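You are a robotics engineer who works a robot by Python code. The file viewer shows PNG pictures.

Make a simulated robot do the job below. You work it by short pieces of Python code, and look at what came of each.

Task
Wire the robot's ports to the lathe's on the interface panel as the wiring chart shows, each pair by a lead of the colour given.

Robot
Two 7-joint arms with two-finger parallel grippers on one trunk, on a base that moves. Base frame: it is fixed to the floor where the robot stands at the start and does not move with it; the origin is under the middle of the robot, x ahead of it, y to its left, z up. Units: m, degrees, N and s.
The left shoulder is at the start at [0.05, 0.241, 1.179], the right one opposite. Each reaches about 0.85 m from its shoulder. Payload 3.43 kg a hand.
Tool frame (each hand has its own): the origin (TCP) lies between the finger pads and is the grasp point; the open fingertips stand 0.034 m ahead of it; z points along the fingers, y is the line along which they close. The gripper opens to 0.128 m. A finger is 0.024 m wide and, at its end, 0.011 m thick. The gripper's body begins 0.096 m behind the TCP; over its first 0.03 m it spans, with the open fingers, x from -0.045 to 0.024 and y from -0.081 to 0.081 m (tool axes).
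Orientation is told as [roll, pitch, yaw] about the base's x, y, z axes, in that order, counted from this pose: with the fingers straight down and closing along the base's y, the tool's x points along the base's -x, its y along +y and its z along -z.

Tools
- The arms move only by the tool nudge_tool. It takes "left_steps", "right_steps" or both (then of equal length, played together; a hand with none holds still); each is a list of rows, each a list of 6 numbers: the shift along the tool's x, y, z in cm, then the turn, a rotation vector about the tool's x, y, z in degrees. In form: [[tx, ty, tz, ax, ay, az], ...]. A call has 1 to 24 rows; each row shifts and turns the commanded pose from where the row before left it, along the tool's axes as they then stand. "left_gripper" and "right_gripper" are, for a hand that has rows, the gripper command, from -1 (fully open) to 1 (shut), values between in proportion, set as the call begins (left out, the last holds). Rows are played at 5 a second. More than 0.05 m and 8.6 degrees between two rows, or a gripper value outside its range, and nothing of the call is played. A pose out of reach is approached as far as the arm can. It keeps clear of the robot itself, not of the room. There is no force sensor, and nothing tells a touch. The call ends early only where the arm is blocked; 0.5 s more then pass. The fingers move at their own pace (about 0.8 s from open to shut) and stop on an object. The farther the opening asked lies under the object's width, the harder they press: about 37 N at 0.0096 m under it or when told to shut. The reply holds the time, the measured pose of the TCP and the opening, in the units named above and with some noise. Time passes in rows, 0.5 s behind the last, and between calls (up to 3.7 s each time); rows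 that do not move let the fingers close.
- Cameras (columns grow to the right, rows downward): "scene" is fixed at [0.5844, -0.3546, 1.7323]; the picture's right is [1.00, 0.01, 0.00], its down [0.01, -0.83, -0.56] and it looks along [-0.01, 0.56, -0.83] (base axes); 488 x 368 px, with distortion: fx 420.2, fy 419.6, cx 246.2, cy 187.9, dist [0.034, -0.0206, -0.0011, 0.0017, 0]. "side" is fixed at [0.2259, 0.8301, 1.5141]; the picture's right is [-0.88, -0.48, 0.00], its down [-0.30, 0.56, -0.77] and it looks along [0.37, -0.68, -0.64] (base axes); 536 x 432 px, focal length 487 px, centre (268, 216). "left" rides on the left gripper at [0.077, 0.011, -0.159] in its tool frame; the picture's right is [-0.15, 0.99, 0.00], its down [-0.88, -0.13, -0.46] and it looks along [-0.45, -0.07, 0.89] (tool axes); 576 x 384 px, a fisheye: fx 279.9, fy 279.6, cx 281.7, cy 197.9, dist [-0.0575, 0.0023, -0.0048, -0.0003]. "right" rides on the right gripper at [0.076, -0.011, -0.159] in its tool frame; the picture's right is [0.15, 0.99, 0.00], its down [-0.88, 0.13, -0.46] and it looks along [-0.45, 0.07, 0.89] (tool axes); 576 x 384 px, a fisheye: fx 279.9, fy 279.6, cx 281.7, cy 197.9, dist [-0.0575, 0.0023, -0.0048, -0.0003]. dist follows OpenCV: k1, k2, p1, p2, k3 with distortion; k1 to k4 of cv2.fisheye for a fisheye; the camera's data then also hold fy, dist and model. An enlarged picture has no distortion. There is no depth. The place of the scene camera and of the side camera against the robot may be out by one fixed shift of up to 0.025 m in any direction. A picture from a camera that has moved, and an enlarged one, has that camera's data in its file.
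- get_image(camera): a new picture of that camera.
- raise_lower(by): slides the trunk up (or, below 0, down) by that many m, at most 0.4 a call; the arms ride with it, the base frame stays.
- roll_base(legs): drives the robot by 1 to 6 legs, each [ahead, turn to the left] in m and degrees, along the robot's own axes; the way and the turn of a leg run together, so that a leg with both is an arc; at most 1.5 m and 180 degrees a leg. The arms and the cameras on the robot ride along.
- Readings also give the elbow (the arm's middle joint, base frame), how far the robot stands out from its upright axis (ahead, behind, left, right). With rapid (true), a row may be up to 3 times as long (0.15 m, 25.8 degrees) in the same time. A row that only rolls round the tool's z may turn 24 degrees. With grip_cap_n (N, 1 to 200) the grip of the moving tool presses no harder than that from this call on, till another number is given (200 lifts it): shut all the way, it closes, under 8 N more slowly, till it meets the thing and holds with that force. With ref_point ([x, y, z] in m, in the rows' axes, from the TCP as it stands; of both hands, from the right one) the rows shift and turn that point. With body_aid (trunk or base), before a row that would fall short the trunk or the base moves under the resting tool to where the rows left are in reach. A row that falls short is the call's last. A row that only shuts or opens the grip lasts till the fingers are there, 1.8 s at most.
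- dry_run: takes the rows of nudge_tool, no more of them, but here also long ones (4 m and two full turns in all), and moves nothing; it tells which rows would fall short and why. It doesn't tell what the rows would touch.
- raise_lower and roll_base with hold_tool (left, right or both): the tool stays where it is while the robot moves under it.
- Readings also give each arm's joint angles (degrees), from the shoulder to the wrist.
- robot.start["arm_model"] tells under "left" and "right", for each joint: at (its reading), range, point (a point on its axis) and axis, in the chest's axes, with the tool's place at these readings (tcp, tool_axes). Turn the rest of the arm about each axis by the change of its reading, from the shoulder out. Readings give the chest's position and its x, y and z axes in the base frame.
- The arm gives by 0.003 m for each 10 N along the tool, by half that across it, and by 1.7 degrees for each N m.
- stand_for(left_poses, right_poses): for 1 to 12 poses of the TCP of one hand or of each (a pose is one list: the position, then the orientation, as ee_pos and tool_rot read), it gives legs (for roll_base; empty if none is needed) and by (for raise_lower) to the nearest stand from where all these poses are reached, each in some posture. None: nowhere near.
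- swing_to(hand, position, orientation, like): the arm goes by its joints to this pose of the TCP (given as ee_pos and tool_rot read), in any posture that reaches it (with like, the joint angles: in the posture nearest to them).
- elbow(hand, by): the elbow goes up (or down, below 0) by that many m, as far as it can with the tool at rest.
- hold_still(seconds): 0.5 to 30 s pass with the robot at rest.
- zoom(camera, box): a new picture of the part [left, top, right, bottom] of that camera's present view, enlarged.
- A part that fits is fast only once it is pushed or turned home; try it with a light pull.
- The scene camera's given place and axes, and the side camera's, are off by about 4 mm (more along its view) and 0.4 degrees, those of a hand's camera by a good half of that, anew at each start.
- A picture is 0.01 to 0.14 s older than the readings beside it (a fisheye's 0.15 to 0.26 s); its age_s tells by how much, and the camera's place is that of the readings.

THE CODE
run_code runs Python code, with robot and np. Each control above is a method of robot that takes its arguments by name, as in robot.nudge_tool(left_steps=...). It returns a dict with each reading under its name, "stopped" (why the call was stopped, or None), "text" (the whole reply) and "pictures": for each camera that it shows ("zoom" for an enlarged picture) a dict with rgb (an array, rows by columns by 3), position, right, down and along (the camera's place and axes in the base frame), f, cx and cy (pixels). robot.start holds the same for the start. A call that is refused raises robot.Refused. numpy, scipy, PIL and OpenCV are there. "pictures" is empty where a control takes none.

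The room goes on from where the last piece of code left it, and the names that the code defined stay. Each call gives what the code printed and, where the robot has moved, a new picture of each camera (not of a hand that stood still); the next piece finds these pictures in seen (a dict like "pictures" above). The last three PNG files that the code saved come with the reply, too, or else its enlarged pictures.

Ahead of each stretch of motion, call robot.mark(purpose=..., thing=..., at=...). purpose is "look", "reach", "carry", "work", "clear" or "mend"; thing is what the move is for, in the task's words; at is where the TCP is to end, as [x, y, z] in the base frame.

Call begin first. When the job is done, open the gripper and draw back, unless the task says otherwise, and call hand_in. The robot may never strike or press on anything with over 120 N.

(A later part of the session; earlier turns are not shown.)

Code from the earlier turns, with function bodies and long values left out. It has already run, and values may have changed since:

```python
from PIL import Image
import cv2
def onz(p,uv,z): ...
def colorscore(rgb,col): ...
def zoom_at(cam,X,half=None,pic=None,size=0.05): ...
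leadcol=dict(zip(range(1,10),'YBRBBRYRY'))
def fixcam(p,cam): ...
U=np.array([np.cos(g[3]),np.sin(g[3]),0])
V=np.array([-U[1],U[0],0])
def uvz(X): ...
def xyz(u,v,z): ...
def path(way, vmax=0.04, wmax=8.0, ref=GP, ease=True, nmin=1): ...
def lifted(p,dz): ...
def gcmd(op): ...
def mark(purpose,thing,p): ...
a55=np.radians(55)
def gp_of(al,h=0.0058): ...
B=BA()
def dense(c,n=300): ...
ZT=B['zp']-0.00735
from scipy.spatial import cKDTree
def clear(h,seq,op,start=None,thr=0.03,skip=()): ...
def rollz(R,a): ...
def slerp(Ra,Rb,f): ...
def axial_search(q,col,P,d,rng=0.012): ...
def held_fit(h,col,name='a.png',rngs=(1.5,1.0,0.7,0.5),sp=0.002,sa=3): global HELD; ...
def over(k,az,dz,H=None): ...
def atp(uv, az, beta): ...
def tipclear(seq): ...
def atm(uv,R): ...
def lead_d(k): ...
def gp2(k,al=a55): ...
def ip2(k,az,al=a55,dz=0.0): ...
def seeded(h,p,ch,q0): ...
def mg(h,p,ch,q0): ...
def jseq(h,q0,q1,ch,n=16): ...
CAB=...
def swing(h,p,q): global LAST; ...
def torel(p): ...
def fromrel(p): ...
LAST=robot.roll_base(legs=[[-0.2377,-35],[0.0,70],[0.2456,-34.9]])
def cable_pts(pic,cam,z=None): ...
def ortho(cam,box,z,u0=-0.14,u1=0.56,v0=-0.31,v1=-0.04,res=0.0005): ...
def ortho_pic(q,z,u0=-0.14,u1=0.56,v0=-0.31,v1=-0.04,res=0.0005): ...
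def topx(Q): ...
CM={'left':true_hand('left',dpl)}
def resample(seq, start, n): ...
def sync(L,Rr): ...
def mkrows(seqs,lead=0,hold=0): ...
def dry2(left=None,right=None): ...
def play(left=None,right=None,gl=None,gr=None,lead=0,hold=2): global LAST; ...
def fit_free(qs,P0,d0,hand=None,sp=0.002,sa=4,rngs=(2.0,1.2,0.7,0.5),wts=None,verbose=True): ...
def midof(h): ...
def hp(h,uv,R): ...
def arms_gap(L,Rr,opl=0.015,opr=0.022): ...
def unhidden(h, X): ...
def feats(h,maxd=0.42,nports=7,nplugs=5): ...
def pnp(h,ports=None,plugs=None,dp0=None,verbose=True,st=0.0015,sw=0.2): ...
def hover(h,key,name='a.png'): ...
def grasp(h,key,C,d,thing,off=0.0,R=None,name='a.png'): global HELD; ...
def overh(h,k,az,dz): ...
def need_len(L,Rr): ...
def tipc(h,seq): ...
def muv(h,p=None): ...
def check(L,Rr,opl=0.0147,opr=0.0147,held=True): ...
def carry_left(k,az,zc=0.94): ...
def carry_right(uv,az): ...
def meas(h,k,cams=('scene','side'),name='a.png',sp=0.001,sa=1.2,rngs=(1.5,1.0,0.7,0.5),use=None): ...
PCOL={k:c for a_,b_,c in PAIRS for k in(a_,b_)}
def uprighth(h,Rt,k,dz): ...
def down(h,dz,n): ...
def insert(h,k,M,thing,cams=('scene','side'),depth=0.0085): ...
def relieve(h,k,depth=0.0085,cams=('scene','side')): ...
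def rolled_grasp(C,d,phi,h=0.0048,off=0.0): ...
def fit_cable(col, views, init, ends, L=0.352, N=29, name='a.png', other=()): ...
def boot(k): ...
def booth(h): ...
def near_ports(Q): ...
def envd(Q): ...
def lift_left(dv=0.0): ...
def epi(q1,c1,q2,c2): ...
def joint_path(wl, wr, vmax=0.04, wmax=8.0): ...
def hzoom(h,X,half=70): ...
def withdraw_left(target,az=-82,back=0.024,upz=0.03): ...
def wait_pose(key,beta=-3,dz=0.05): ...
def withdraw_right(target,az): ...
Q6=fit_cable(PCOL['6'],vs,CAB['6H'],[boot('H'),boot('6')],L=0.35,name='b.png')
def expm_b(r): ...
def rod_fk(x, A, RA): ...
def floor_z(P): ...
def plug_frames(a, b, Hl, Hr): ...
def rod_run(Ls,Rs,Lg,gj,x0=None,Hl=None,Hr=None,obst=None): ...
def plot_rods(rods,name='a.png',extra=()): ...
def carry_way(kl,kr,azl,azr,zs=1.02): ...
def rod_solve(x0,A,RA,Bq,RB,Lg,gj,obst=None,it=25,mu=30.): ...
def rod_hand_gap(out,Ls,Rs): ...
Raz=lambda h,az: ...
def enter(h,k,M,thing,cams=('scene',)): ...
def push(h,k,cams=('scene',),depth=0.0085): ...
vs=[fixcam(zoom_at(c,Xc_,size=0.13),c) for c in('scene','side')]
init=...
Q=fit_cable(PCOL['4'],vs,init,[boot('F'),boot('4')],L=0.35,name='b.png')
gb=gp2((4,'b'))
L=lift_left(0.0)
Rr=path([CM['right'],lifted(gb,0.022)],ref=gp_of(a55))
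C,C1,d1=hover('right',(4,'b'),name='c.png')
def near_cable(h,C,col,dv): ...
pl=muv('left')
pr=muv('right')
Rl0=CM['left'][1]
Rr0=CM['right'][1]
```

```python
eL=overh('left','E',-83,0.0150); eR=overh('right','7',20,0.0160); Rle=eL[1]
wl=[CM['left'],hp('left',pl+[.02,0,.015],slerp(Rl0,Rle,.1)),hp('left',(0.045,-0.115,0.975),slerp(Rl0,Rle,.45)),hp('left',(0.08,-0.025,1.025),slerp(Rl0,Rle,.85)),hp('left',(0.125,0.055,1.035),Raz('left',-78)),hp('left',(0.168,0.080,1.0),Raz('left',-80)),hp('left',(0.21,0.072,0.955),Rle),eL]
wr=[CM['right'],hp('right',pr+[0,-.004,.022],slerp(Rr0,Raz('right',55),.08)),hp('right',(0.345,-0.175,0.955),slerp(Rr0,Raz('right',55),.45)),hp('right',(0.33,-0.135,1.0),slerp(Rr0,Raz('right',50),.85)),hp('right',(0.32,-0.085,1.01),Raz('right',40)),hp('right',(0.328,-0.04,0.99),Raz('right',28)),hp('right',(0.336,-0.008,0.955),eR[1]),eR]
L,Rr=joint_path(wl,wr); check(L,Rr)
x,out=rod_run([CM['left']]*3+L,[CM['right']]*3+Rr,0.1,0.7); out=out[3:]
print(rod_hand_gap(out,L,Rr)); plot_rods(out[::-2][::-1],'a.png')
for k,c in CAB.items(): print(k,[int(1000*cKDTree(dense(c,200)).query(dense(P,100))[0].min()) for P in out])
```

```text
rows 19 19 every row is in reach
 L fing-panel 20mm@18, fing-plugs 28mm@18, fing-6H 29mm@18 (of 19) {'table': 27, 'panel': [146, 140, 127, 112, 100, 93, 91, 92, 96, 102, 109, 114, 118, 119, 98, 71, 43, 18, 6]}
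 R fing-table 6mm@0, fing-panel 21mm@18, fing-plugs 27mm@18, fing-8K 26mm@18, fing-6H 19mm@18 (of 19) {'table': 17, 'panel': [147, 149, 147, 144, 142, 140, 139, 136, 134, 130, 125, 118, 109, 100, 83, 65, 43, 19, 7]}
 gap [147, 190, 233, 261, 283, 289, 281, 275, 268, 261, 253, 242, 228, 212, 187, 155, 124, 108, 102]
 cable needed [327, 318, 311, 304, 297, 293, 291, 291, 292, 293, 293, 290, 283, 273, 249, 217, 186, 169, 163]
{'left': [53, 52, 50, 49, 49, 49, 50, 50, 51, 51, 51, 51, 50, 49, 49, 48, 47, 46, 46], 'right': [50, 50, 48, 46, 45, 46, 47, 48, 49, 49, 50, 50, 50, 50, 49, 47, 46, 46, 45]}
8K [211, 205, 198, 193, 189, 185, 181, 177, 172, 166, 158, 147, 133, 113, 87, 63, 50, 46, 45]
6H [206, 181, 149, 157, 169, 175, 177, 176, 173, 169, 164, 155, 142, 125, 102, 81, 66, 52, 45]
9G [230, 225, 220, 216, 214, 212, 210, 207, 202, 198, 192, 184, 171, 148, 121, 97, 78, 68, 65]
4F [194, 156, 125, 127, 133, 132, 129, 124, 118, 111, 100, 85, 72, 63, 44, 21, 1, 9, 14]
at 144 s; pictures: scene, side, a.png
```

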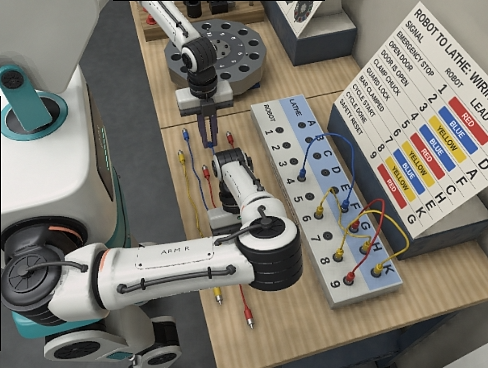

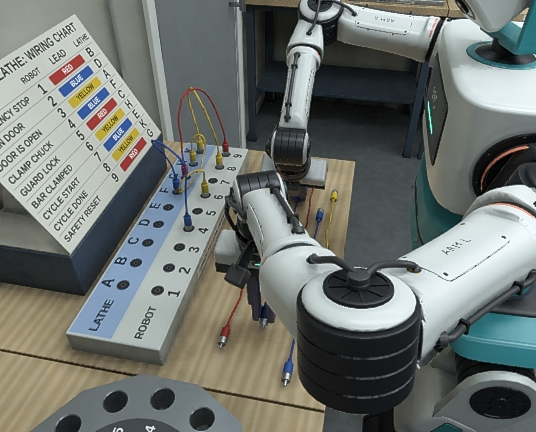

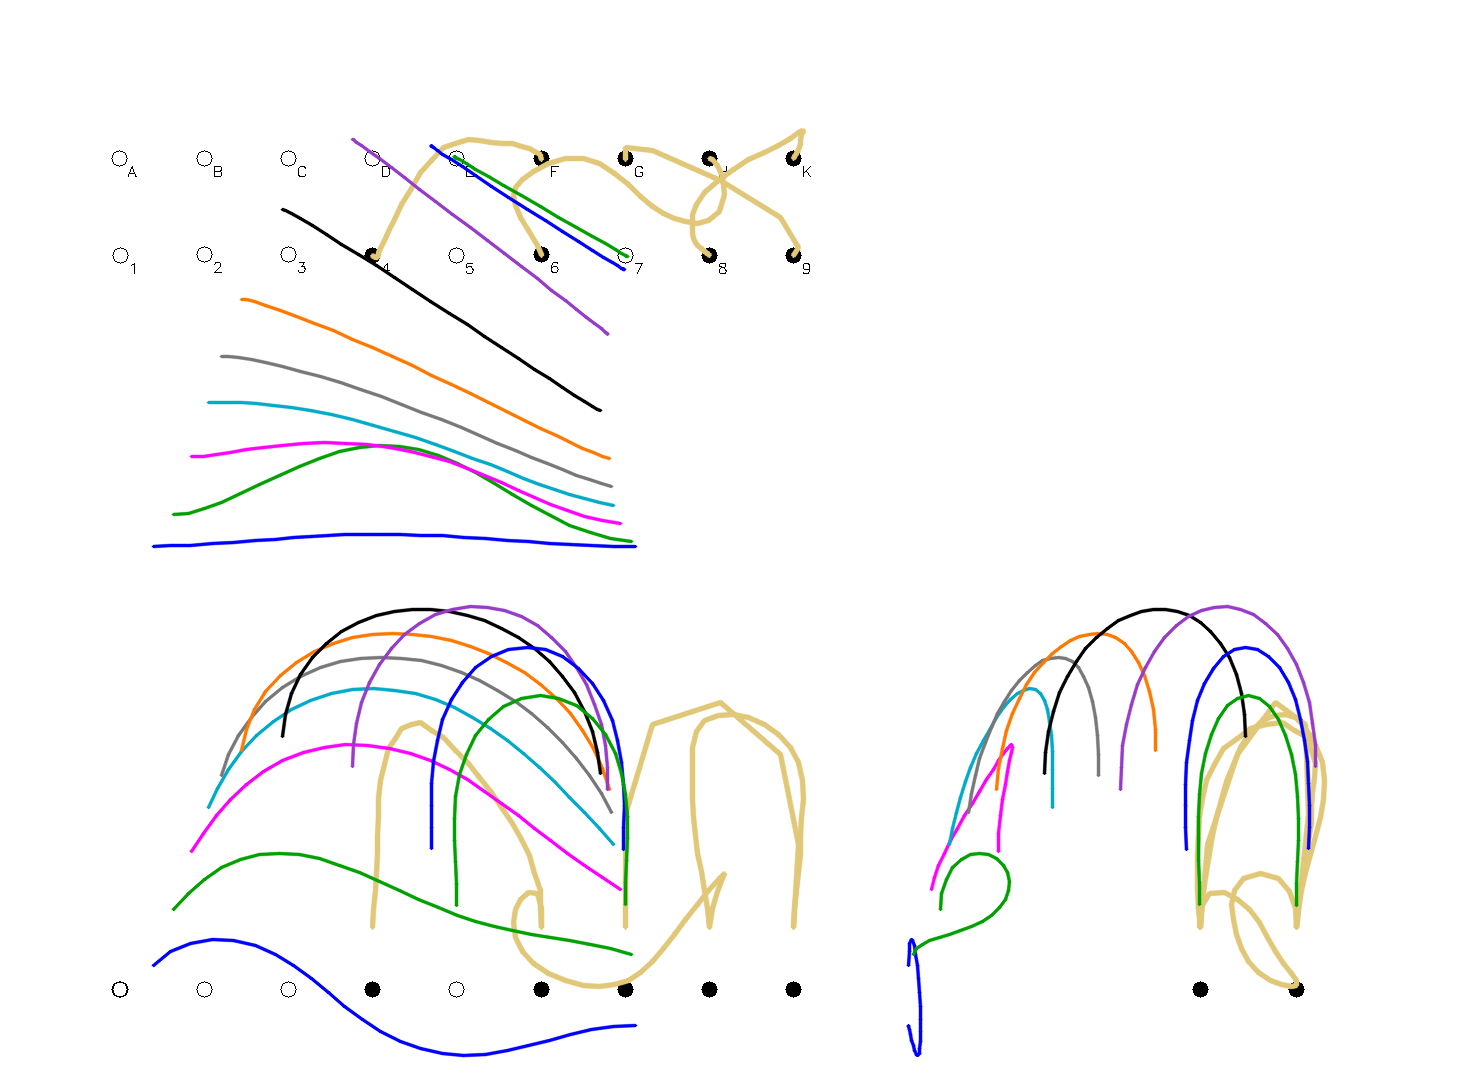

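```python
mark('carry','blue lead for 7-E',L[-1]); play(L,Rr,hold=3)
M=meas('left','E',cams=('scene',))
```

```text
left t=148.3 rows=22 err=[-1.7 -0.1  0.4] rot=0.27 open=0.0137 q=[79.2, 20.5, -91.7, 53.9, 137.6, -50.9, -73.1]
right t=148.3 rows=22 err=[-0.8  0.4 -0.1] rot=0.60 open=0.0135 q=[77.8, 57.4, -99.1, 123.8, 20.0, -48.8, 75.3]
left dt [ 1.5  1.5 -1.3] dw [0.06 0.09 0.1 ] sd [0.11 0.21 0.14] C:0.05 3:0.08 D:0.01 E:0.04 5:0.23 6b:0.36
 rigid tip-port uvz mm [-0.29  1.45  4.62] tilt(u,v) deg [-0.1 -0.1] sleeve gap 14.07
 hand  tip-port uvz mm [-0.19  1.24  4.7 ] tilt(u,v) deg [-0.  -0.3] sleeve gap 14.15
 all   tip-port uvz mm [-1.08  1.08  4.8 ] tilt(u,v) deg [-0.5 -0.4] sleeve gap 14.25 ['scene']
at 148 s; pictures: scene, right, left, side, a.png
```

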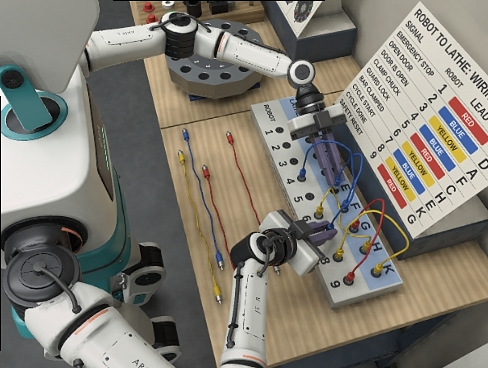

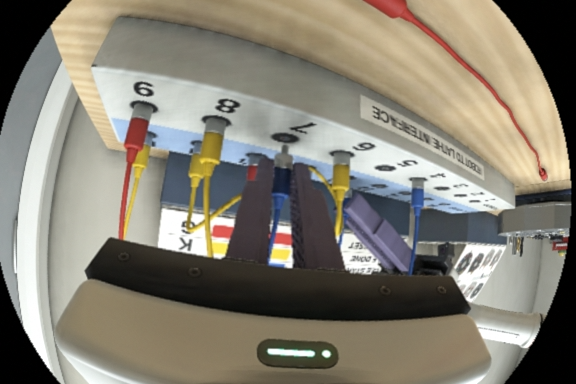

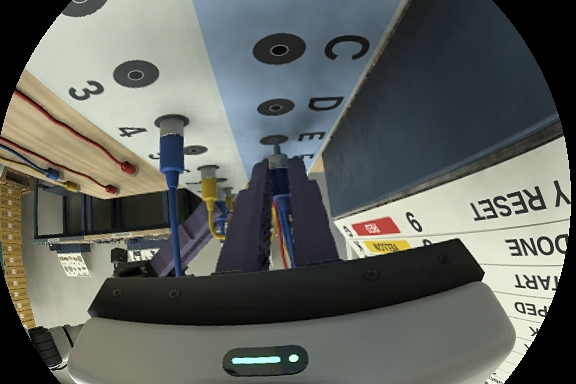

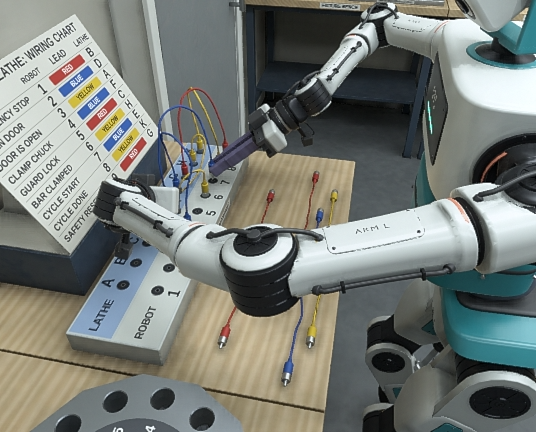

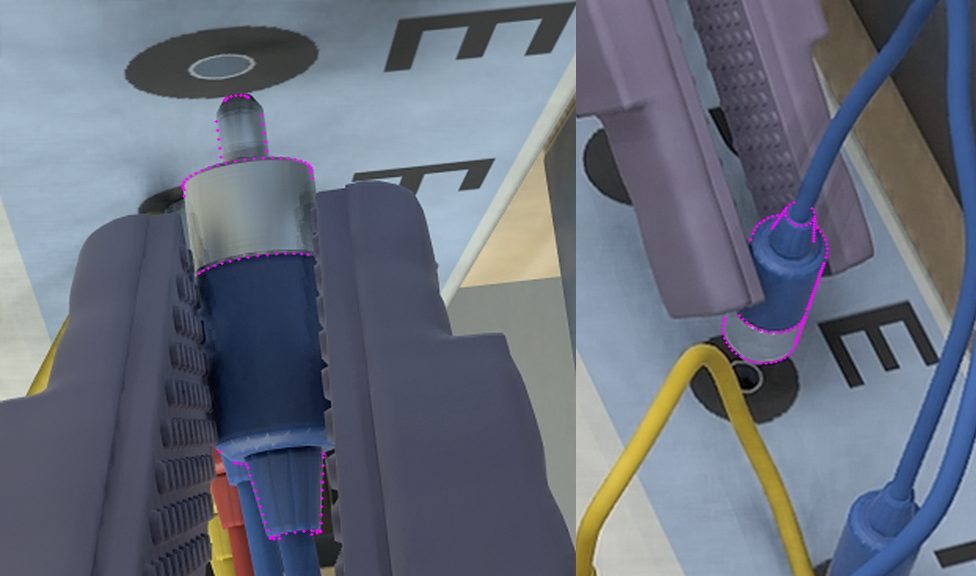

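```python
M,ok=insert('left','E',M,'blue plug into port E',cams=('scene',)); print(ok)
if ok: ok=relieve('left','E',cams=('scene',))
if ok: M=meas('right','7',cams=('scene','side'),name='c.png')
```

```text
left t=149.5 rows=5 err=[-0.9 -0.9  5.7] rot=0.43 open=0.0137 q=[77.5, 20.7, -90.7, 53.9, 137.7, -50.2, -74.7]
left dt [ 0.9  0.7 -1.2] dw [ 0.11  0.11 -0.07] sd [0.11 0.24 0.15] C:0.07 3:0.09 D:0.05 5:0.12 7:0.07 6b:0.65
 rigid tip-port uvz mm [ 0.21 -0.3  -1.33] tilt(u,v) deg [ 0.3 -0.1] sleeve gap 8.12
 hand  tip-port uvz mm [ 0.44 -0.2  -1.42] tilt(u,v) deg [0.2 0. ] sleeve gap 8.03
 all   tip-port uvz mm [ 0.38 -0.17 -1.41] tilt(u,v) deg [0.2 0.2] sleeve gap 8.04 ['scene']
left t=150.9 rows=7 err=[-0.8 -1.4  9.9] rot=0.99 open=0.0137 q=[76.2, 20.3, -89.7, 52.6, 137.8, -50.5, -76.2]
left dt [ 0.3  1.2 -1.5] dw [ 0.02  0.02 -0.08] sd [0.1  0.25 0.14] C:0.03 3:0.06 D:0.08 5:0.13 7:0.03
 rigid tip-port uvz mm [ 0.19 -0.28 -9.05] tilt(u,v) deg [ 1.  -0.1] sleeve gap 0.40
 hand  tip-port uvz mm [ 0.98 -0.17 -9.11] tilt(u,v) deg [1.4 0.1] sleeve gap 0.34
 all   tip-port uvz mm [ 0.22 -0.09 -9.01] tilt(u,v) deg [1.  0.2] sleeve gap 0.44 ['scene']
True
left t=151.8 rows=4 err=[-1.5 -0.9  0.1] rot=0.28 open=0.0137 q=[76.9, 20.4, -90.2, 53.5, 136.7, -50.2, -74.6]
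left dt [ 1.7  0.8 -1.1] dw [ 0.12 -0.01 -0.03] sd [0.1  0.24 0.14] C:0.05 3:0.09 D:0.09 5:0.16 7:0.07 6b:0.60
 rigid tip-port uvz mm [ 0.19 -0.28 -9.01] tilt(u,v) deg [ 0.  -0.2] sleeve gap 0.45
 hand  tip-port uvz mm [ 1.   -0.11 -9.06] tilt(u,v) deg [0.5 0. ] sleeve gap 0.39
 all   tip-port uvz mm [ 0.27 -0.03 -8.96] tilt(u,v) deg [-0.1  0.3] sleeve gap 0.50 ['scene']
holds
right dt [ 1.6  0.3 -0.8] dw [ 0.1  -0.08  0.  ] sd [0.39 0.34 0.23] 7:0.05 5:0.03 D:0.04 3:0.05 C:0.27 2:0.02 B:0.07
 rigid tip-port uvz mm [-0.29  0.34  5.53] tilt(u,v) deg [-0.4 -0.1] sleeve gap 14.99
 hand  tip-port uvz mm [-0.62  0.28  5.43] tilt(u,v) deg [-0.7 -0.4] sleeve gap 14.88
 all   tip-port uvz mm [-0.14 -0.39  5.59] tilt(u,v) deg [-0.4 -0.6] sleeve gap 15.04 ['scene', 'side']
at 152 s; pictures: scene, left, side, a.png, b.png, c.png
```

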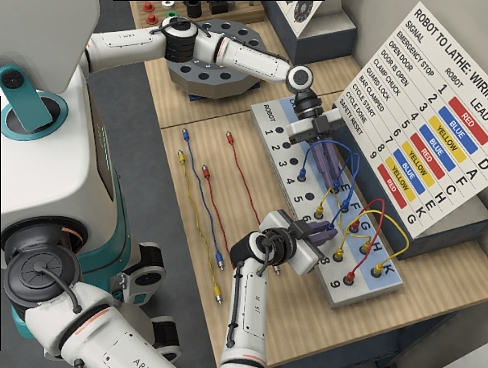

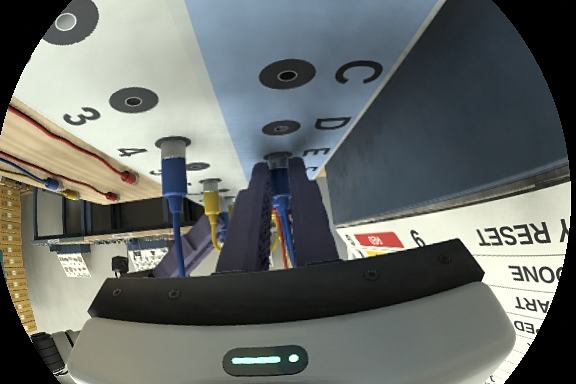

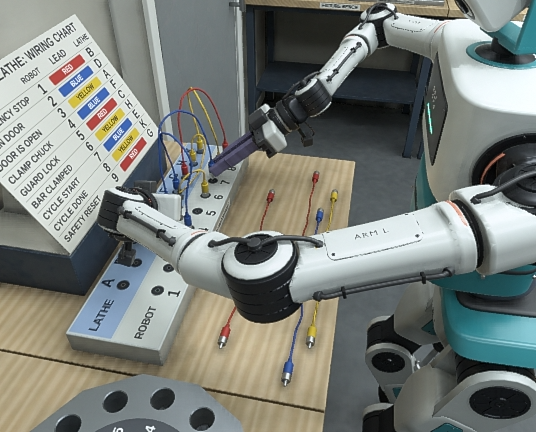

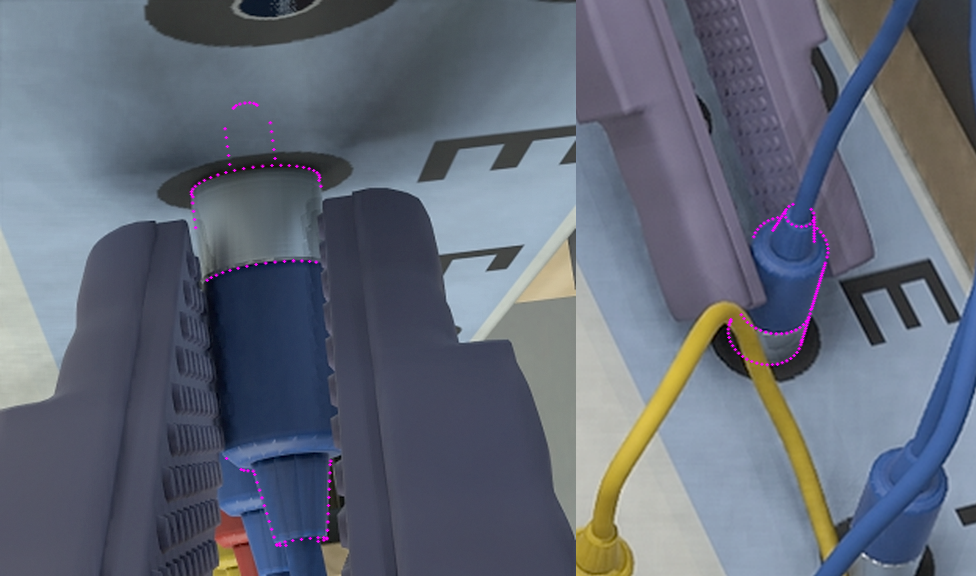

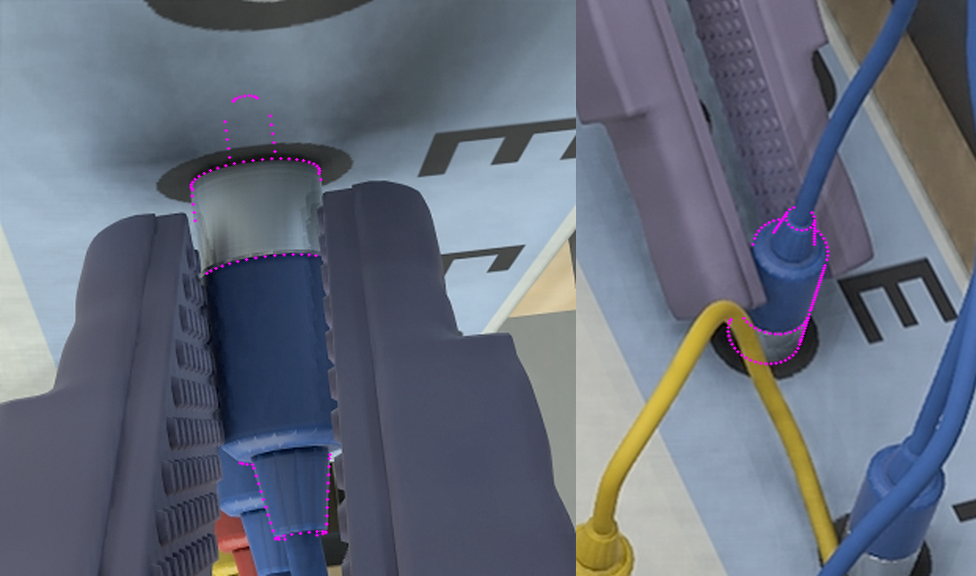

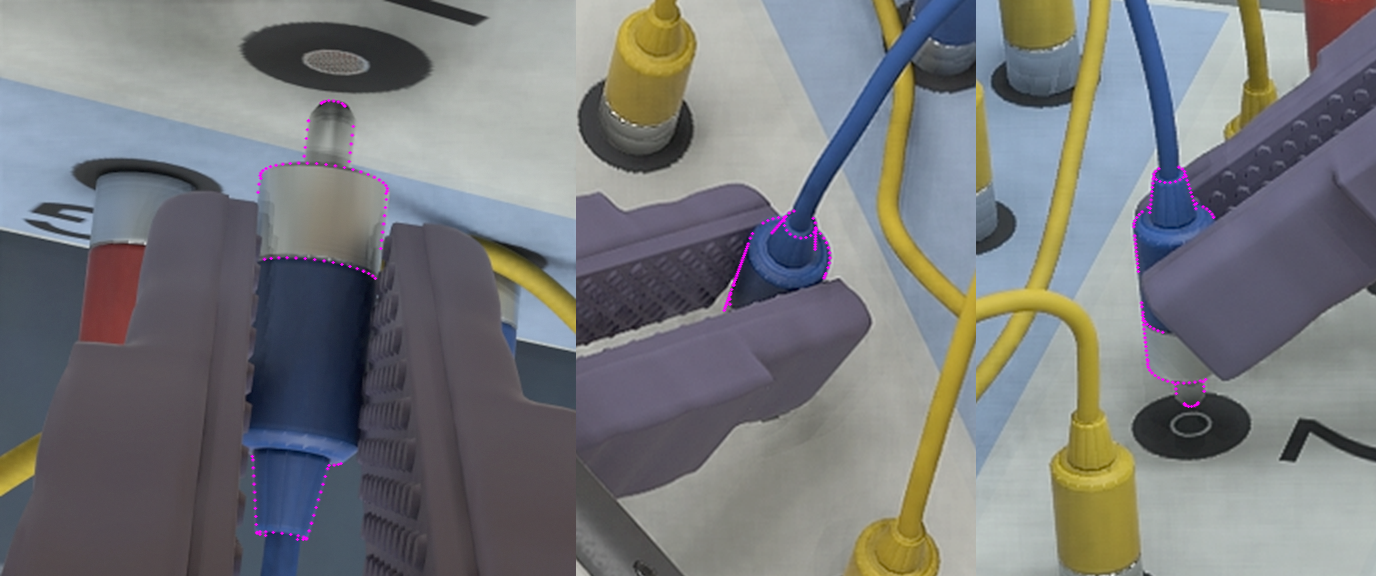

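```python
M,ok=insert('right','7',M,'blue plug into port 7',cams=('scene','side')); print(ok)
if ok: ok=relieve('right','7',cams=('scene','side'))
Xc_=xyz(0.25,0.04,0.99)
vs=[fixcam(zoom_at(c,Xc_,size=0.14),c) for c in('scene','side')]
Image.fromarray(np.hstack([cv2.resize(q['rgb'],(int(q['rgb'].shape[1]*720/q['rgb'].shape[0]),720)) for q in vs])).save('c.png')
```

```text
right t=152.9 rows=5 err=[-1.1 -0.2  4.6] rot=0.44 open=0.0135 q=[75.7, 56.7, -98.9, 123.5, 16.3, -49.9, 76.7]
right dt [ 0.7  0.2 -0.5] dw [ 0.05 -0.04 -0.09] sd [0.41 0.49 0.28] 5:0.04 D:0.14 3:0.10 C:0.15 2:0.03 B:0.05 1:0.13
 rigid tip-port uvz mm [-0.14  0.17 -1.8 ] tilt(u,v) deg [0.4 0.3] sleeve gap 7.65
 hand  tip-port uvz mm [-0.53  0.65 -1.97] tilt(u,v) deg [0.1 0.2] sleeve gap 7.48
 all   tip-port uvz mm [-0.37  0.21 -1.86] tilt(u,v) deg [-0.2  0.5] sleeve gap 7.59 ['scene', 'side']
right t=154.4 rows=7 err=[-0.1 -1.5 10. ] rot=0.84 open=0.0135 q=[73.9, 56.5, -98.7, 122.9, 13.7, -49.5, 77.8]
right dt [ 0.2  0.6 -1.4] dw [ 0.02 -0.13 -0.01] sd [0.41 0.48 0.27] 5:0.02 D:0.07 3:0.06 C:0.22 2:0.06 B:0.04 1:0.05
 rigid tip-port uvz mm [ 0.22 -0.18 -8.96] tilt(u,v) deg [0.2 0.9] sleeve gap 0.49
 hand  tip-port uvz mm [-0.32  0.73 -9.09] tilt(u,v) deg [-0.2  1.1] sleeve gap 0.36
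 all   tip-port uvz mm [-0.27  0.11 -8.98] tilt(u,v) deg [-0.3  0.8] sleeve gap 0.47 ['scene', 'side']
True
right t=155.3 rows=4 err=[ 0.3 -1.5  0.2] rot=0.48 open=0.0135 q=[74.7, 56.5, -98.7, 123.0, 15.9, -49.8, 76.7]
right dt [-0.2  1.  -1. ] dw [ 0.06  0.01 -0.01] sd [0.42 0.49 0.27] 5:0.05 D:0.04 3:0.06 C:0.34 2:0.05 B:0.09 1:0.07
 rigid tip-port uvz mm [ 0.54 -0.57 -8.83] tilt(u,v) deg [ 0.4 -0.1] sleeve gap 0.63
 hand  tip-port uvz mm [ 0.01  0.21 -8.93] tilt(u,v) deg [0.1 0.2] sleeve gap 0.52
 all   tip-port uvz mm [-0.09  0.24 -8.96] tilt(u,v) deg [-0.   0.2] sleeve gap 0.50 ['scene', 'side']
holds
at 155 s; pictures: scene, right, side, a.png, b.png, c.png
```

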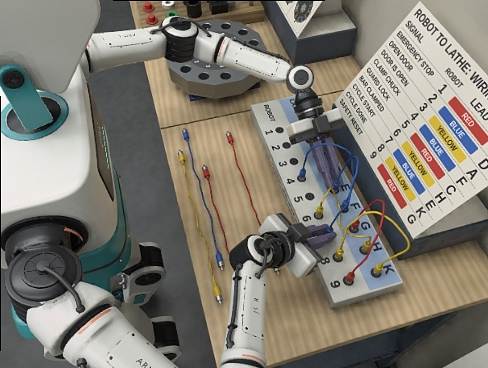

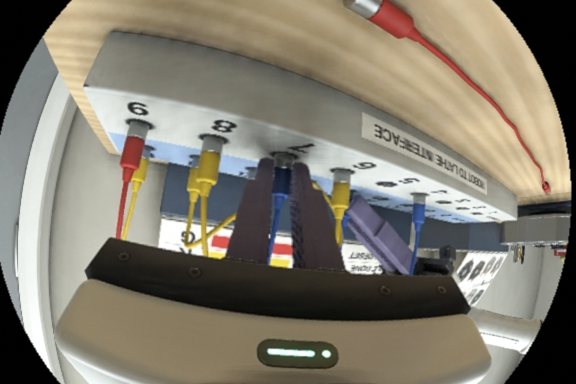

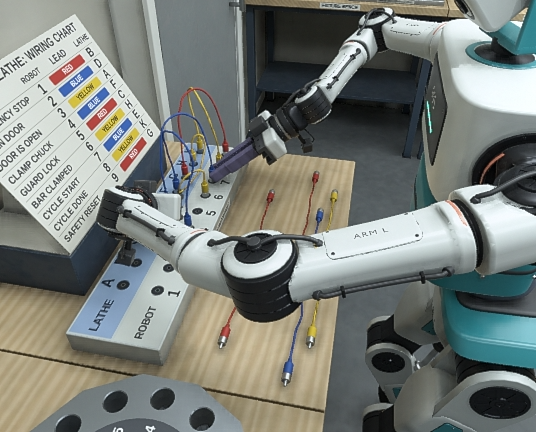

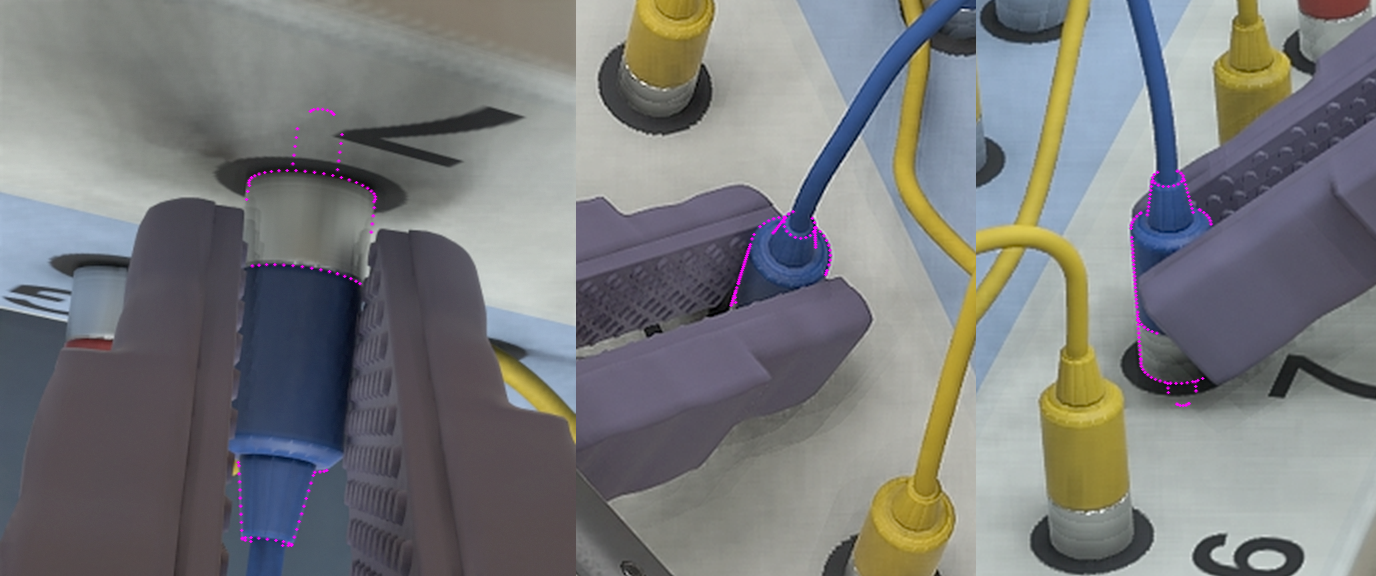

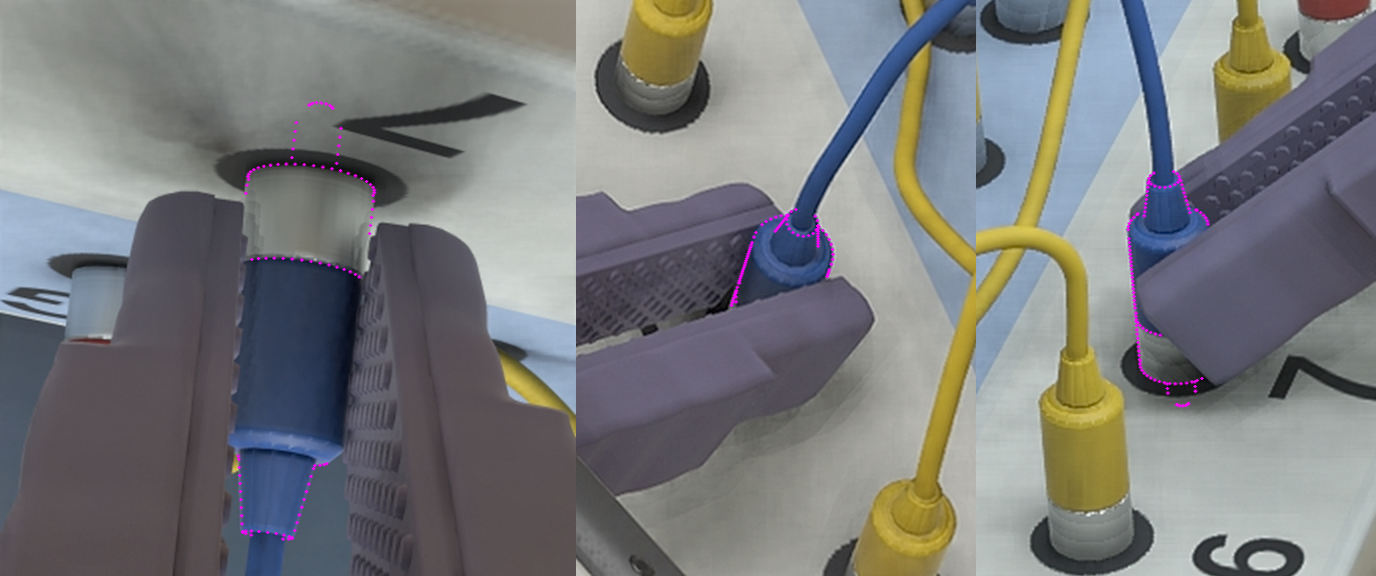

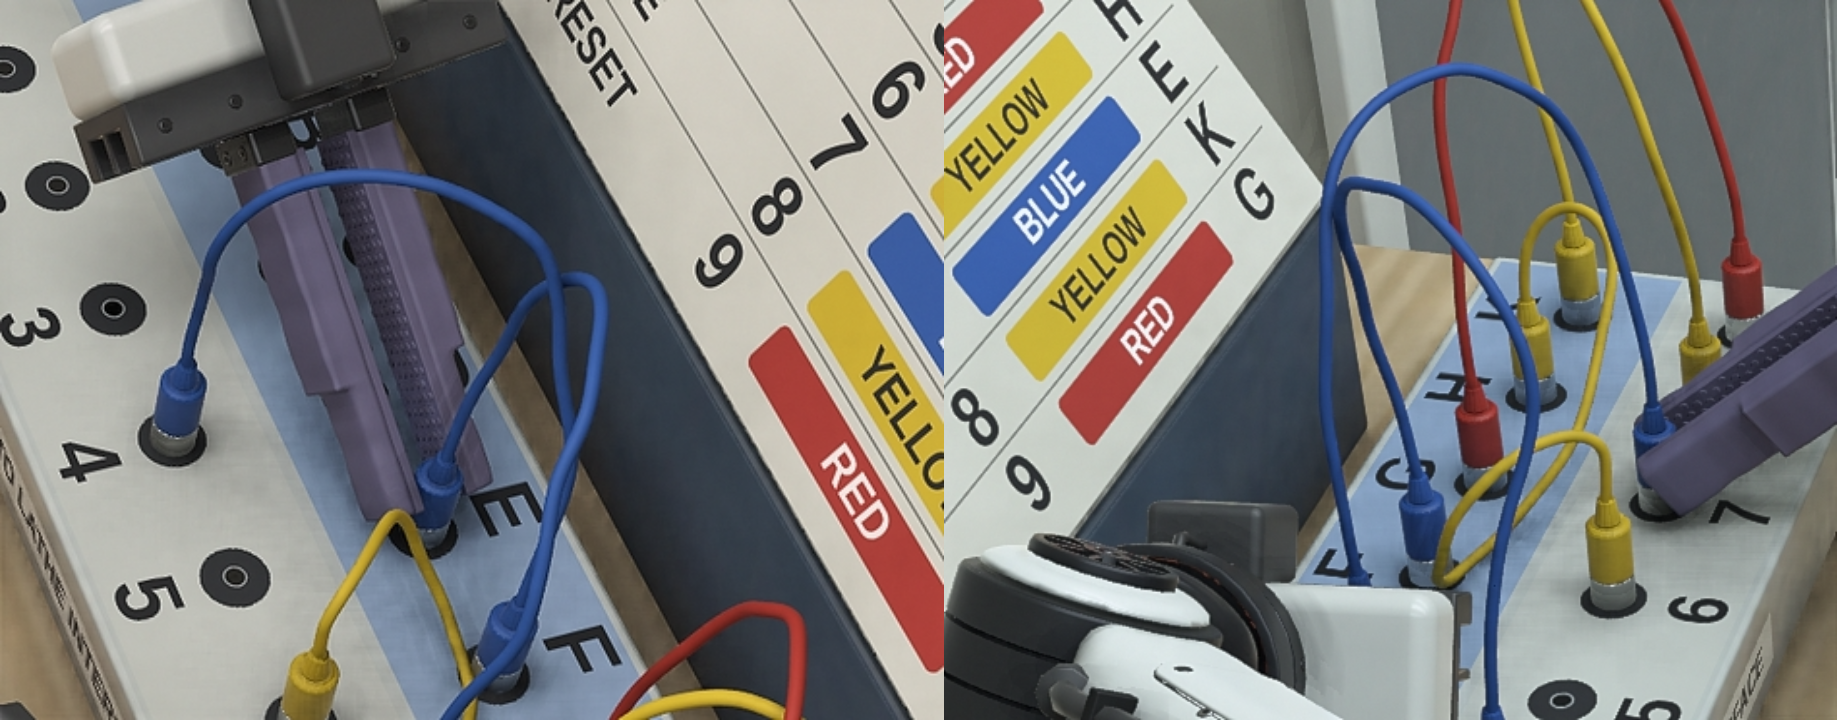

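```python
Q4=fit_cable(PCOL['4'],vs,[(0.281,0.064,0.925),(0.275,0.072,0.975),(0.245,0.066,1.035),(0.215,0.04,1.062),(0.19,0.008,1.045),(0.174,-0.004,0.99),(0.168,0,0.925)],[boot('F'),boot('4')],L=0.35,name='b.png')
Q7=fit_cable(PCOL['7'],vs,[(0.2246,0.064,0.925),(0.222,0.072,0.98),(0.24,0.07,1.04),(0.28,0.05,1.068),(0.32,0.022,1.04),(0.335,0.005,0.98),(0.337,0,0.925)],[boot('E'),boot('7')],L=0.35,name='a.png')
print(Q4[::3].round(3),Q7[::3].round(3)); CAB['4F']=Q4; CAB['7E']=Q7
ga=gp2((2,'a')); L=withdraw_left(lifted(ga,0.022),az=-83,upz=0.025,back=0.03); Rr=withdraw_right(wait_pose((2,'b')),20)
check(L,Rr,0.023,0.023,held=False)
```

```text
[[ 0.281  0.064  0.925]
 [ 0.279  0.067  0.962]
 [ 0.274  0.071  0.999]
 [ 0.261  0.066  1.033]
 [ 0.232  0.054  1.052]
 [ 0.202  0.038  1.041]
 [ 0.184  0.014  1.02 ]
 [ 0.158 -0.002  1.006]
 [ 0.165  0.     0.973]
 [ 0.17   0.     0.937]] [[0.225 0.064 0.925]
 [0.228 0.066 0.963]
 [0.234 0.067 1.   ]
 [0.245 0.066 1.036]
 [0.265 0.056 1.065]
 [0.298 0.039 1.066]
 [0.325 0.026 1.045]
 [0.337 0.014 1.012]
 [0.34  0.007 0.975]
 [0.339 0.002 0.937]]
rows 17 14 every row is in reach
 L fing-table 24mm@16, fing-panel 10mm@0, fing-plugs 4mm@0, fing-4F 25mm@0, fing-7E 12mm@0, body-4F 19mm@0 (of 17) 
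 R fing-panel 10mm@0, fing-plugs 4mm@0, fing-8K 25mm@0, fing-6H 17mm@0, fing-7E 13mm@0 (of 14) 
 gap [119, 142, 165, 207, 246, 278, 298, 313, 326, 333, 310, 281, 226, 178, 148, 130, 127]
at 155 s; pictures: scene, side, b.png, a.png
```

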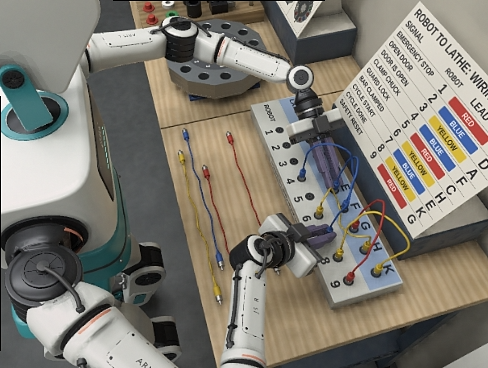

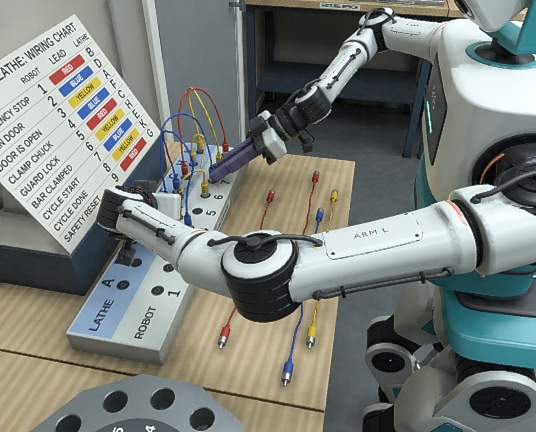

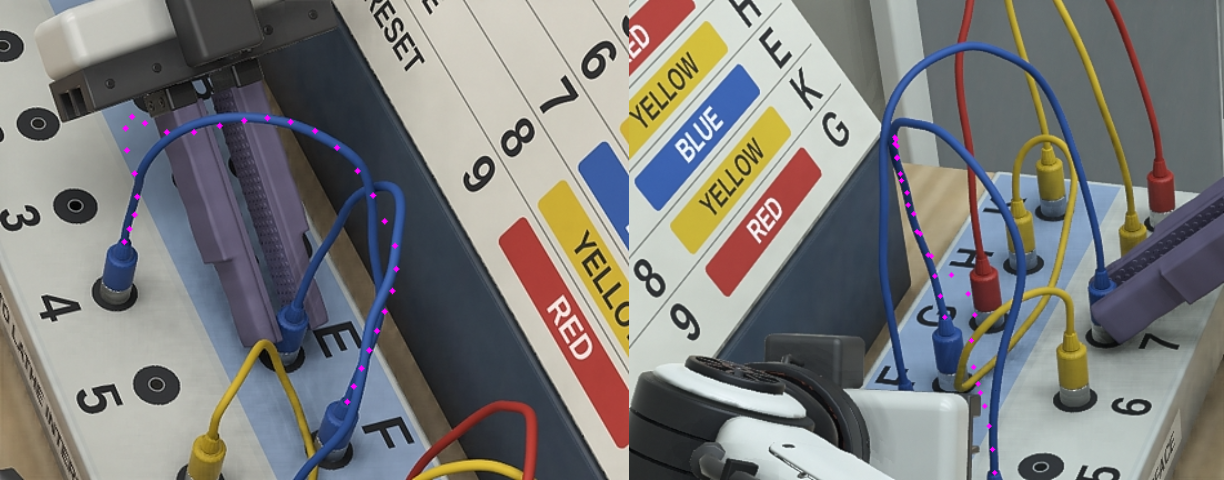

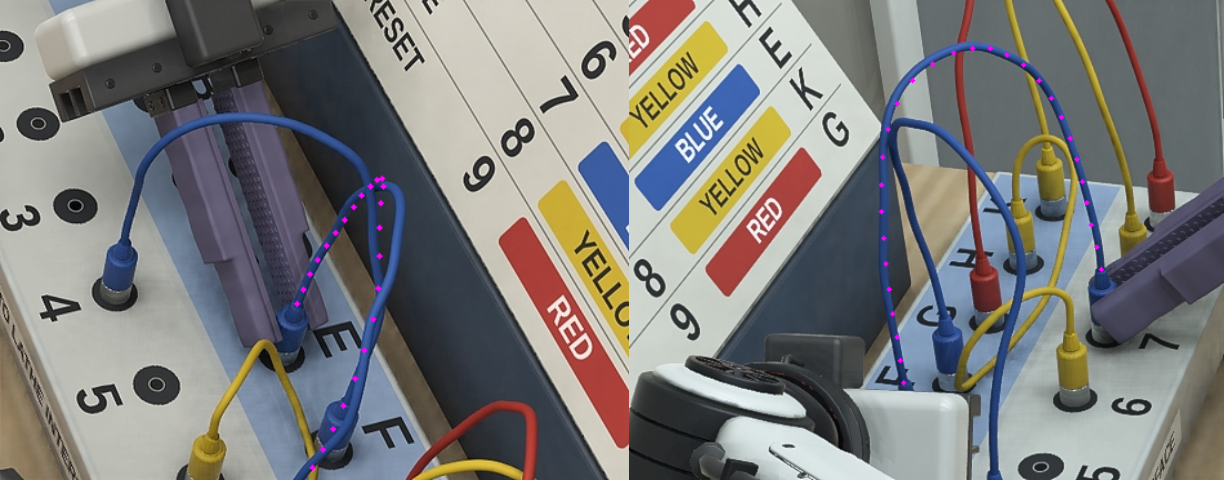

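```python
CAB['4F']=dense(np.array([(0.281,0.064,0.925),(0.279,0.067,0.962),(0.270,0.070,0.999),(0.252,0.066,1.033),(0.228,0.052,1.056),(0.203,0.028,1.058),(0.186,0.004,1.035),(0.176,-0.005,0.995),(0.171,-0.003,0.96),(0.168,0,0.925)]),29)
mark('clear','blue lead 7-E',L[-1]); play(L,Rr,gl=gcmd(0.0225),gr=gcmd(0.023),lead=1)
C,C1,d1=hover('left',(2,'a'))
```

```text
left t=159.7 rows=20 err=[ 0.  -1.2  0.4] rot=0.41 open=0.0228 q=[107.7, 29.5, -128.1, 128.9, 86.6, -92.5, 4.3]
right t=159.7 rows=20 err=[ 1.  -1.   1.1] rot=0.27 open=0.0234 q=[102.9, 35.1, -106.9, 130.8, 91.9, -78.8, 3.5]
left dt [-0.5  0.5  0.5] dw [ 0.04 -0.01  0.05] sd [1.24 0.78 1.07] 1:0.01
plug moved: on plane [ 0.8 -0.7  0. ] free [ 1.1 -0.4  0.8] yaw 0.1 pitch -0.4 | hand - cmd [-0.5 -0.7  0.9]
at 160 s; pictures: scene, right, left, side, a.png
```

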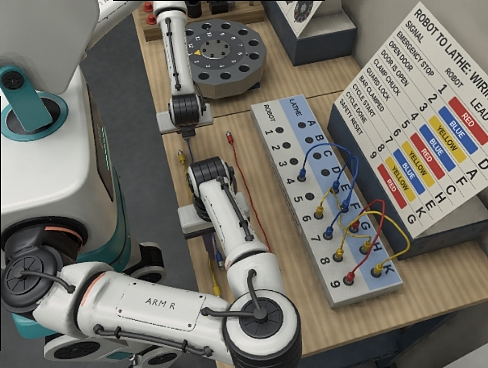

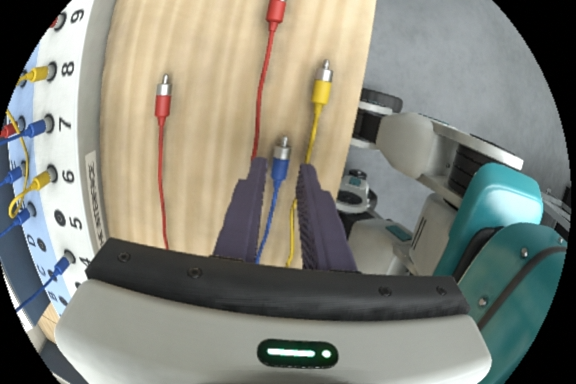

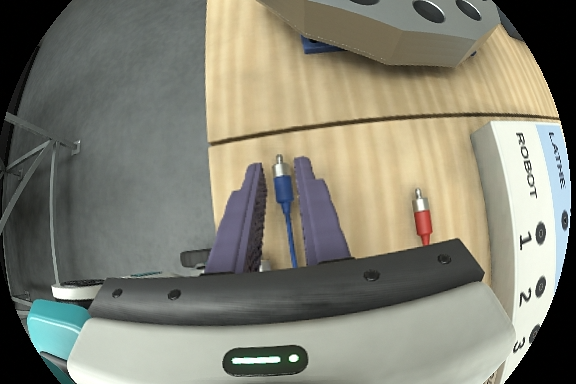

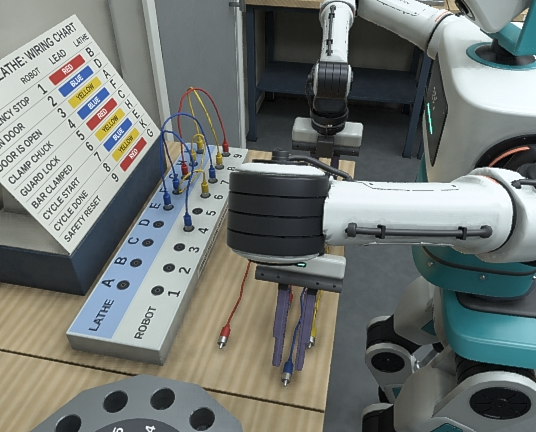

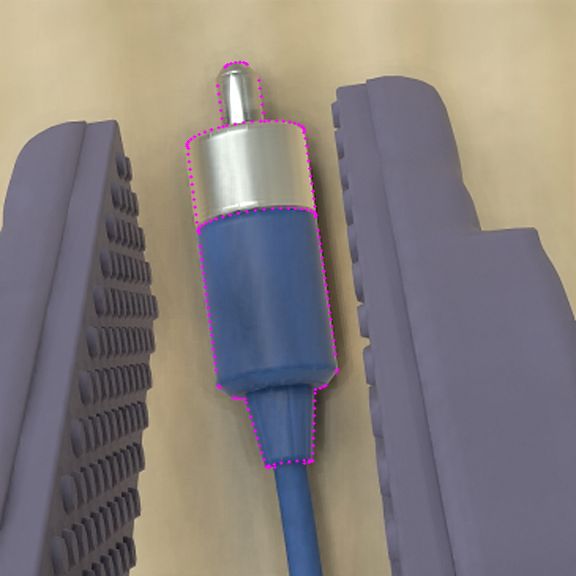

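```python
Cb=B['P'][(2,'b')]
near_cable('right',Cb,leadcol[3],0.026); near_cable('right',Cb,leadcol[1],-0.026)
grasp('left',(2,'a'),(C+C1)/2,d1,'blue lead for 2-D')
gb=gp2((2,'b'))
L=lift_left(0.0); Rr=path([CM['right'],lifted(gb,0.022)],ref=gp_of(a55))
check(L,Rr,0.0147,0.023,held='left')
assert 0.0125<LAST['left_opening']<0.015 and min(arms_gap(L,Rr,0.0147,0.024))>60
print('yaw b',np.degrees(np.arctan2(lead_d((2,'b'))@V,lead_d((2,'b'))@U)))
```

```text
du -10: dv 27.1..27.1; du 0: dv 23.3..27.0; du 10: dv 22.6..26.5; du 20: dv 22.7..26.6; du 30: dv 23.4..27.6; du 40: dv 24.1..28.6; du 50: dv 25.2..29.5; 
du -60: dv -23.3..-19.3; du -50: dv -22.5..-18.9; du -40: dv -22.7..-19.5; du 0: dv -26.8..-23.2; du 10: dv -27.2..-23.2; du 20: dv -27.6..-23.9; du 30: dv -28.0..-24.1; du 40: dv -28.1..-24.3; du 50: dv -29.5..-22.9; 
fing-table 2mm@1 (of 2)
left t=160.5 rows=2 err=[-0.3 -0.7  0.5] rot=0.34 open=0.0228 q=[104.3, 28.2, -129.4, 126.6, 84.3, -91.2, 5.2]
t 161.3 opening 0.0136 None
n [84] med res 0.058
held: planned [10.7  0.  42.5] [0.819 0.    0.574] seen [10.6  0.1 42.7] [0.818 0.002 0.575] h 5.6 sA 24.2 alpha 54.9
rows 7 6 every row is in reach
 L fing-table 5mm@0 (of 7) {'table': 14}
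 R fing-table 24mm@5 (of 6) 
 gap [125, 115, 104, 109, 117, 125, 132]
yaw b 0.3924932589294393
at 161 s; pictures: scene, left, side, a.png
```

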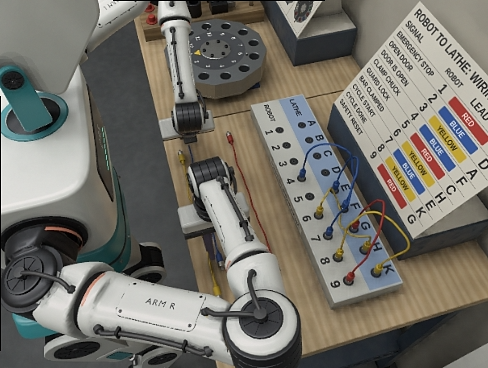

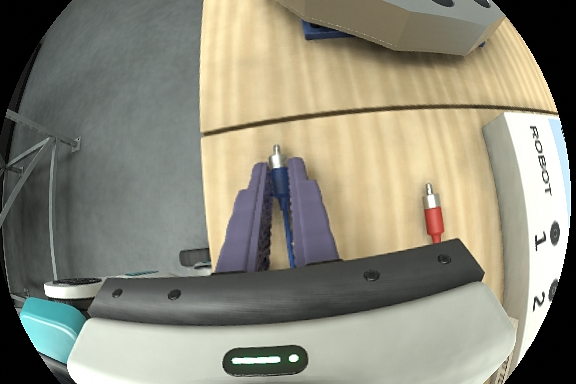

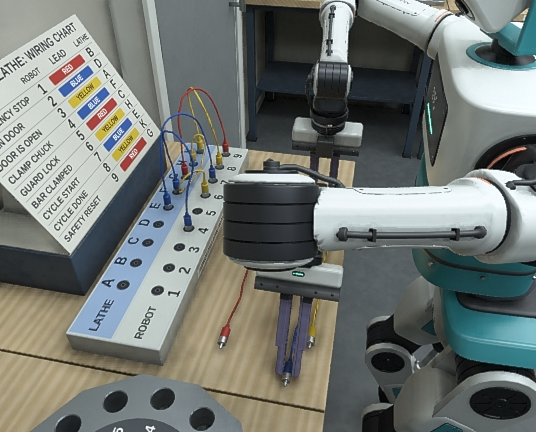

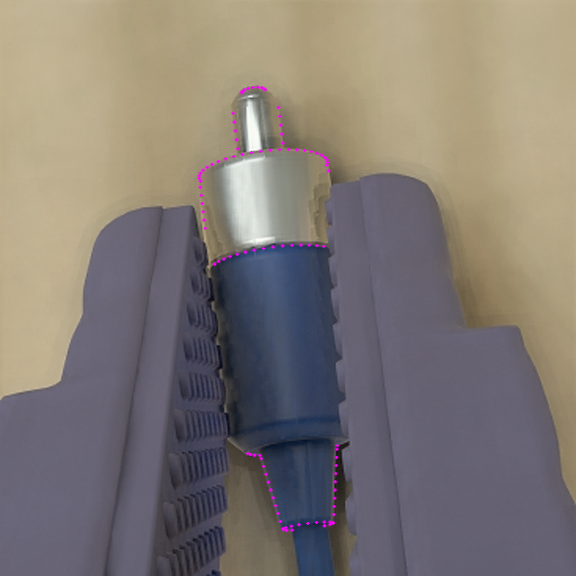

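```python
mark('reach','blue lead for 2-D',Rr[-1]); play(L,Rr,gr=gcmd(0.0198))
C,C1,d1=hover('right',(2,'b'),name='c.png')
```

```text
left t=163.2 rows=9 err=[-2.2  0.   0. ] rot=0.19 open=0.0136 q=[110.8, 71.1, -121.6, 135.0, 88.6, -72.6, -28.8]
right t=163.2 rows=9 err=[-0.7 -1.   0.8] rot=0.37 open=0.0195 q=[99.2, 2.4, -114.8, 109.1, 99.2, -97.7, 12.9]
right dt [1.  0.3 0.4] dw [ 0.02 -0.02  0.1 ] sd [0.27 0.46 0.52] 5:0.01 1b:0.18 6b:0.21 3b:0.06
plug moved: on plane [ 0.7 -0.1  0. ] free [0.5 0.1 0. ] yaw -0.8 pitch -0.3 | hand - cmd [ 0.2 -0.7  1.1]
at 163 s; pictures: scene, right, left, side, c.png
```

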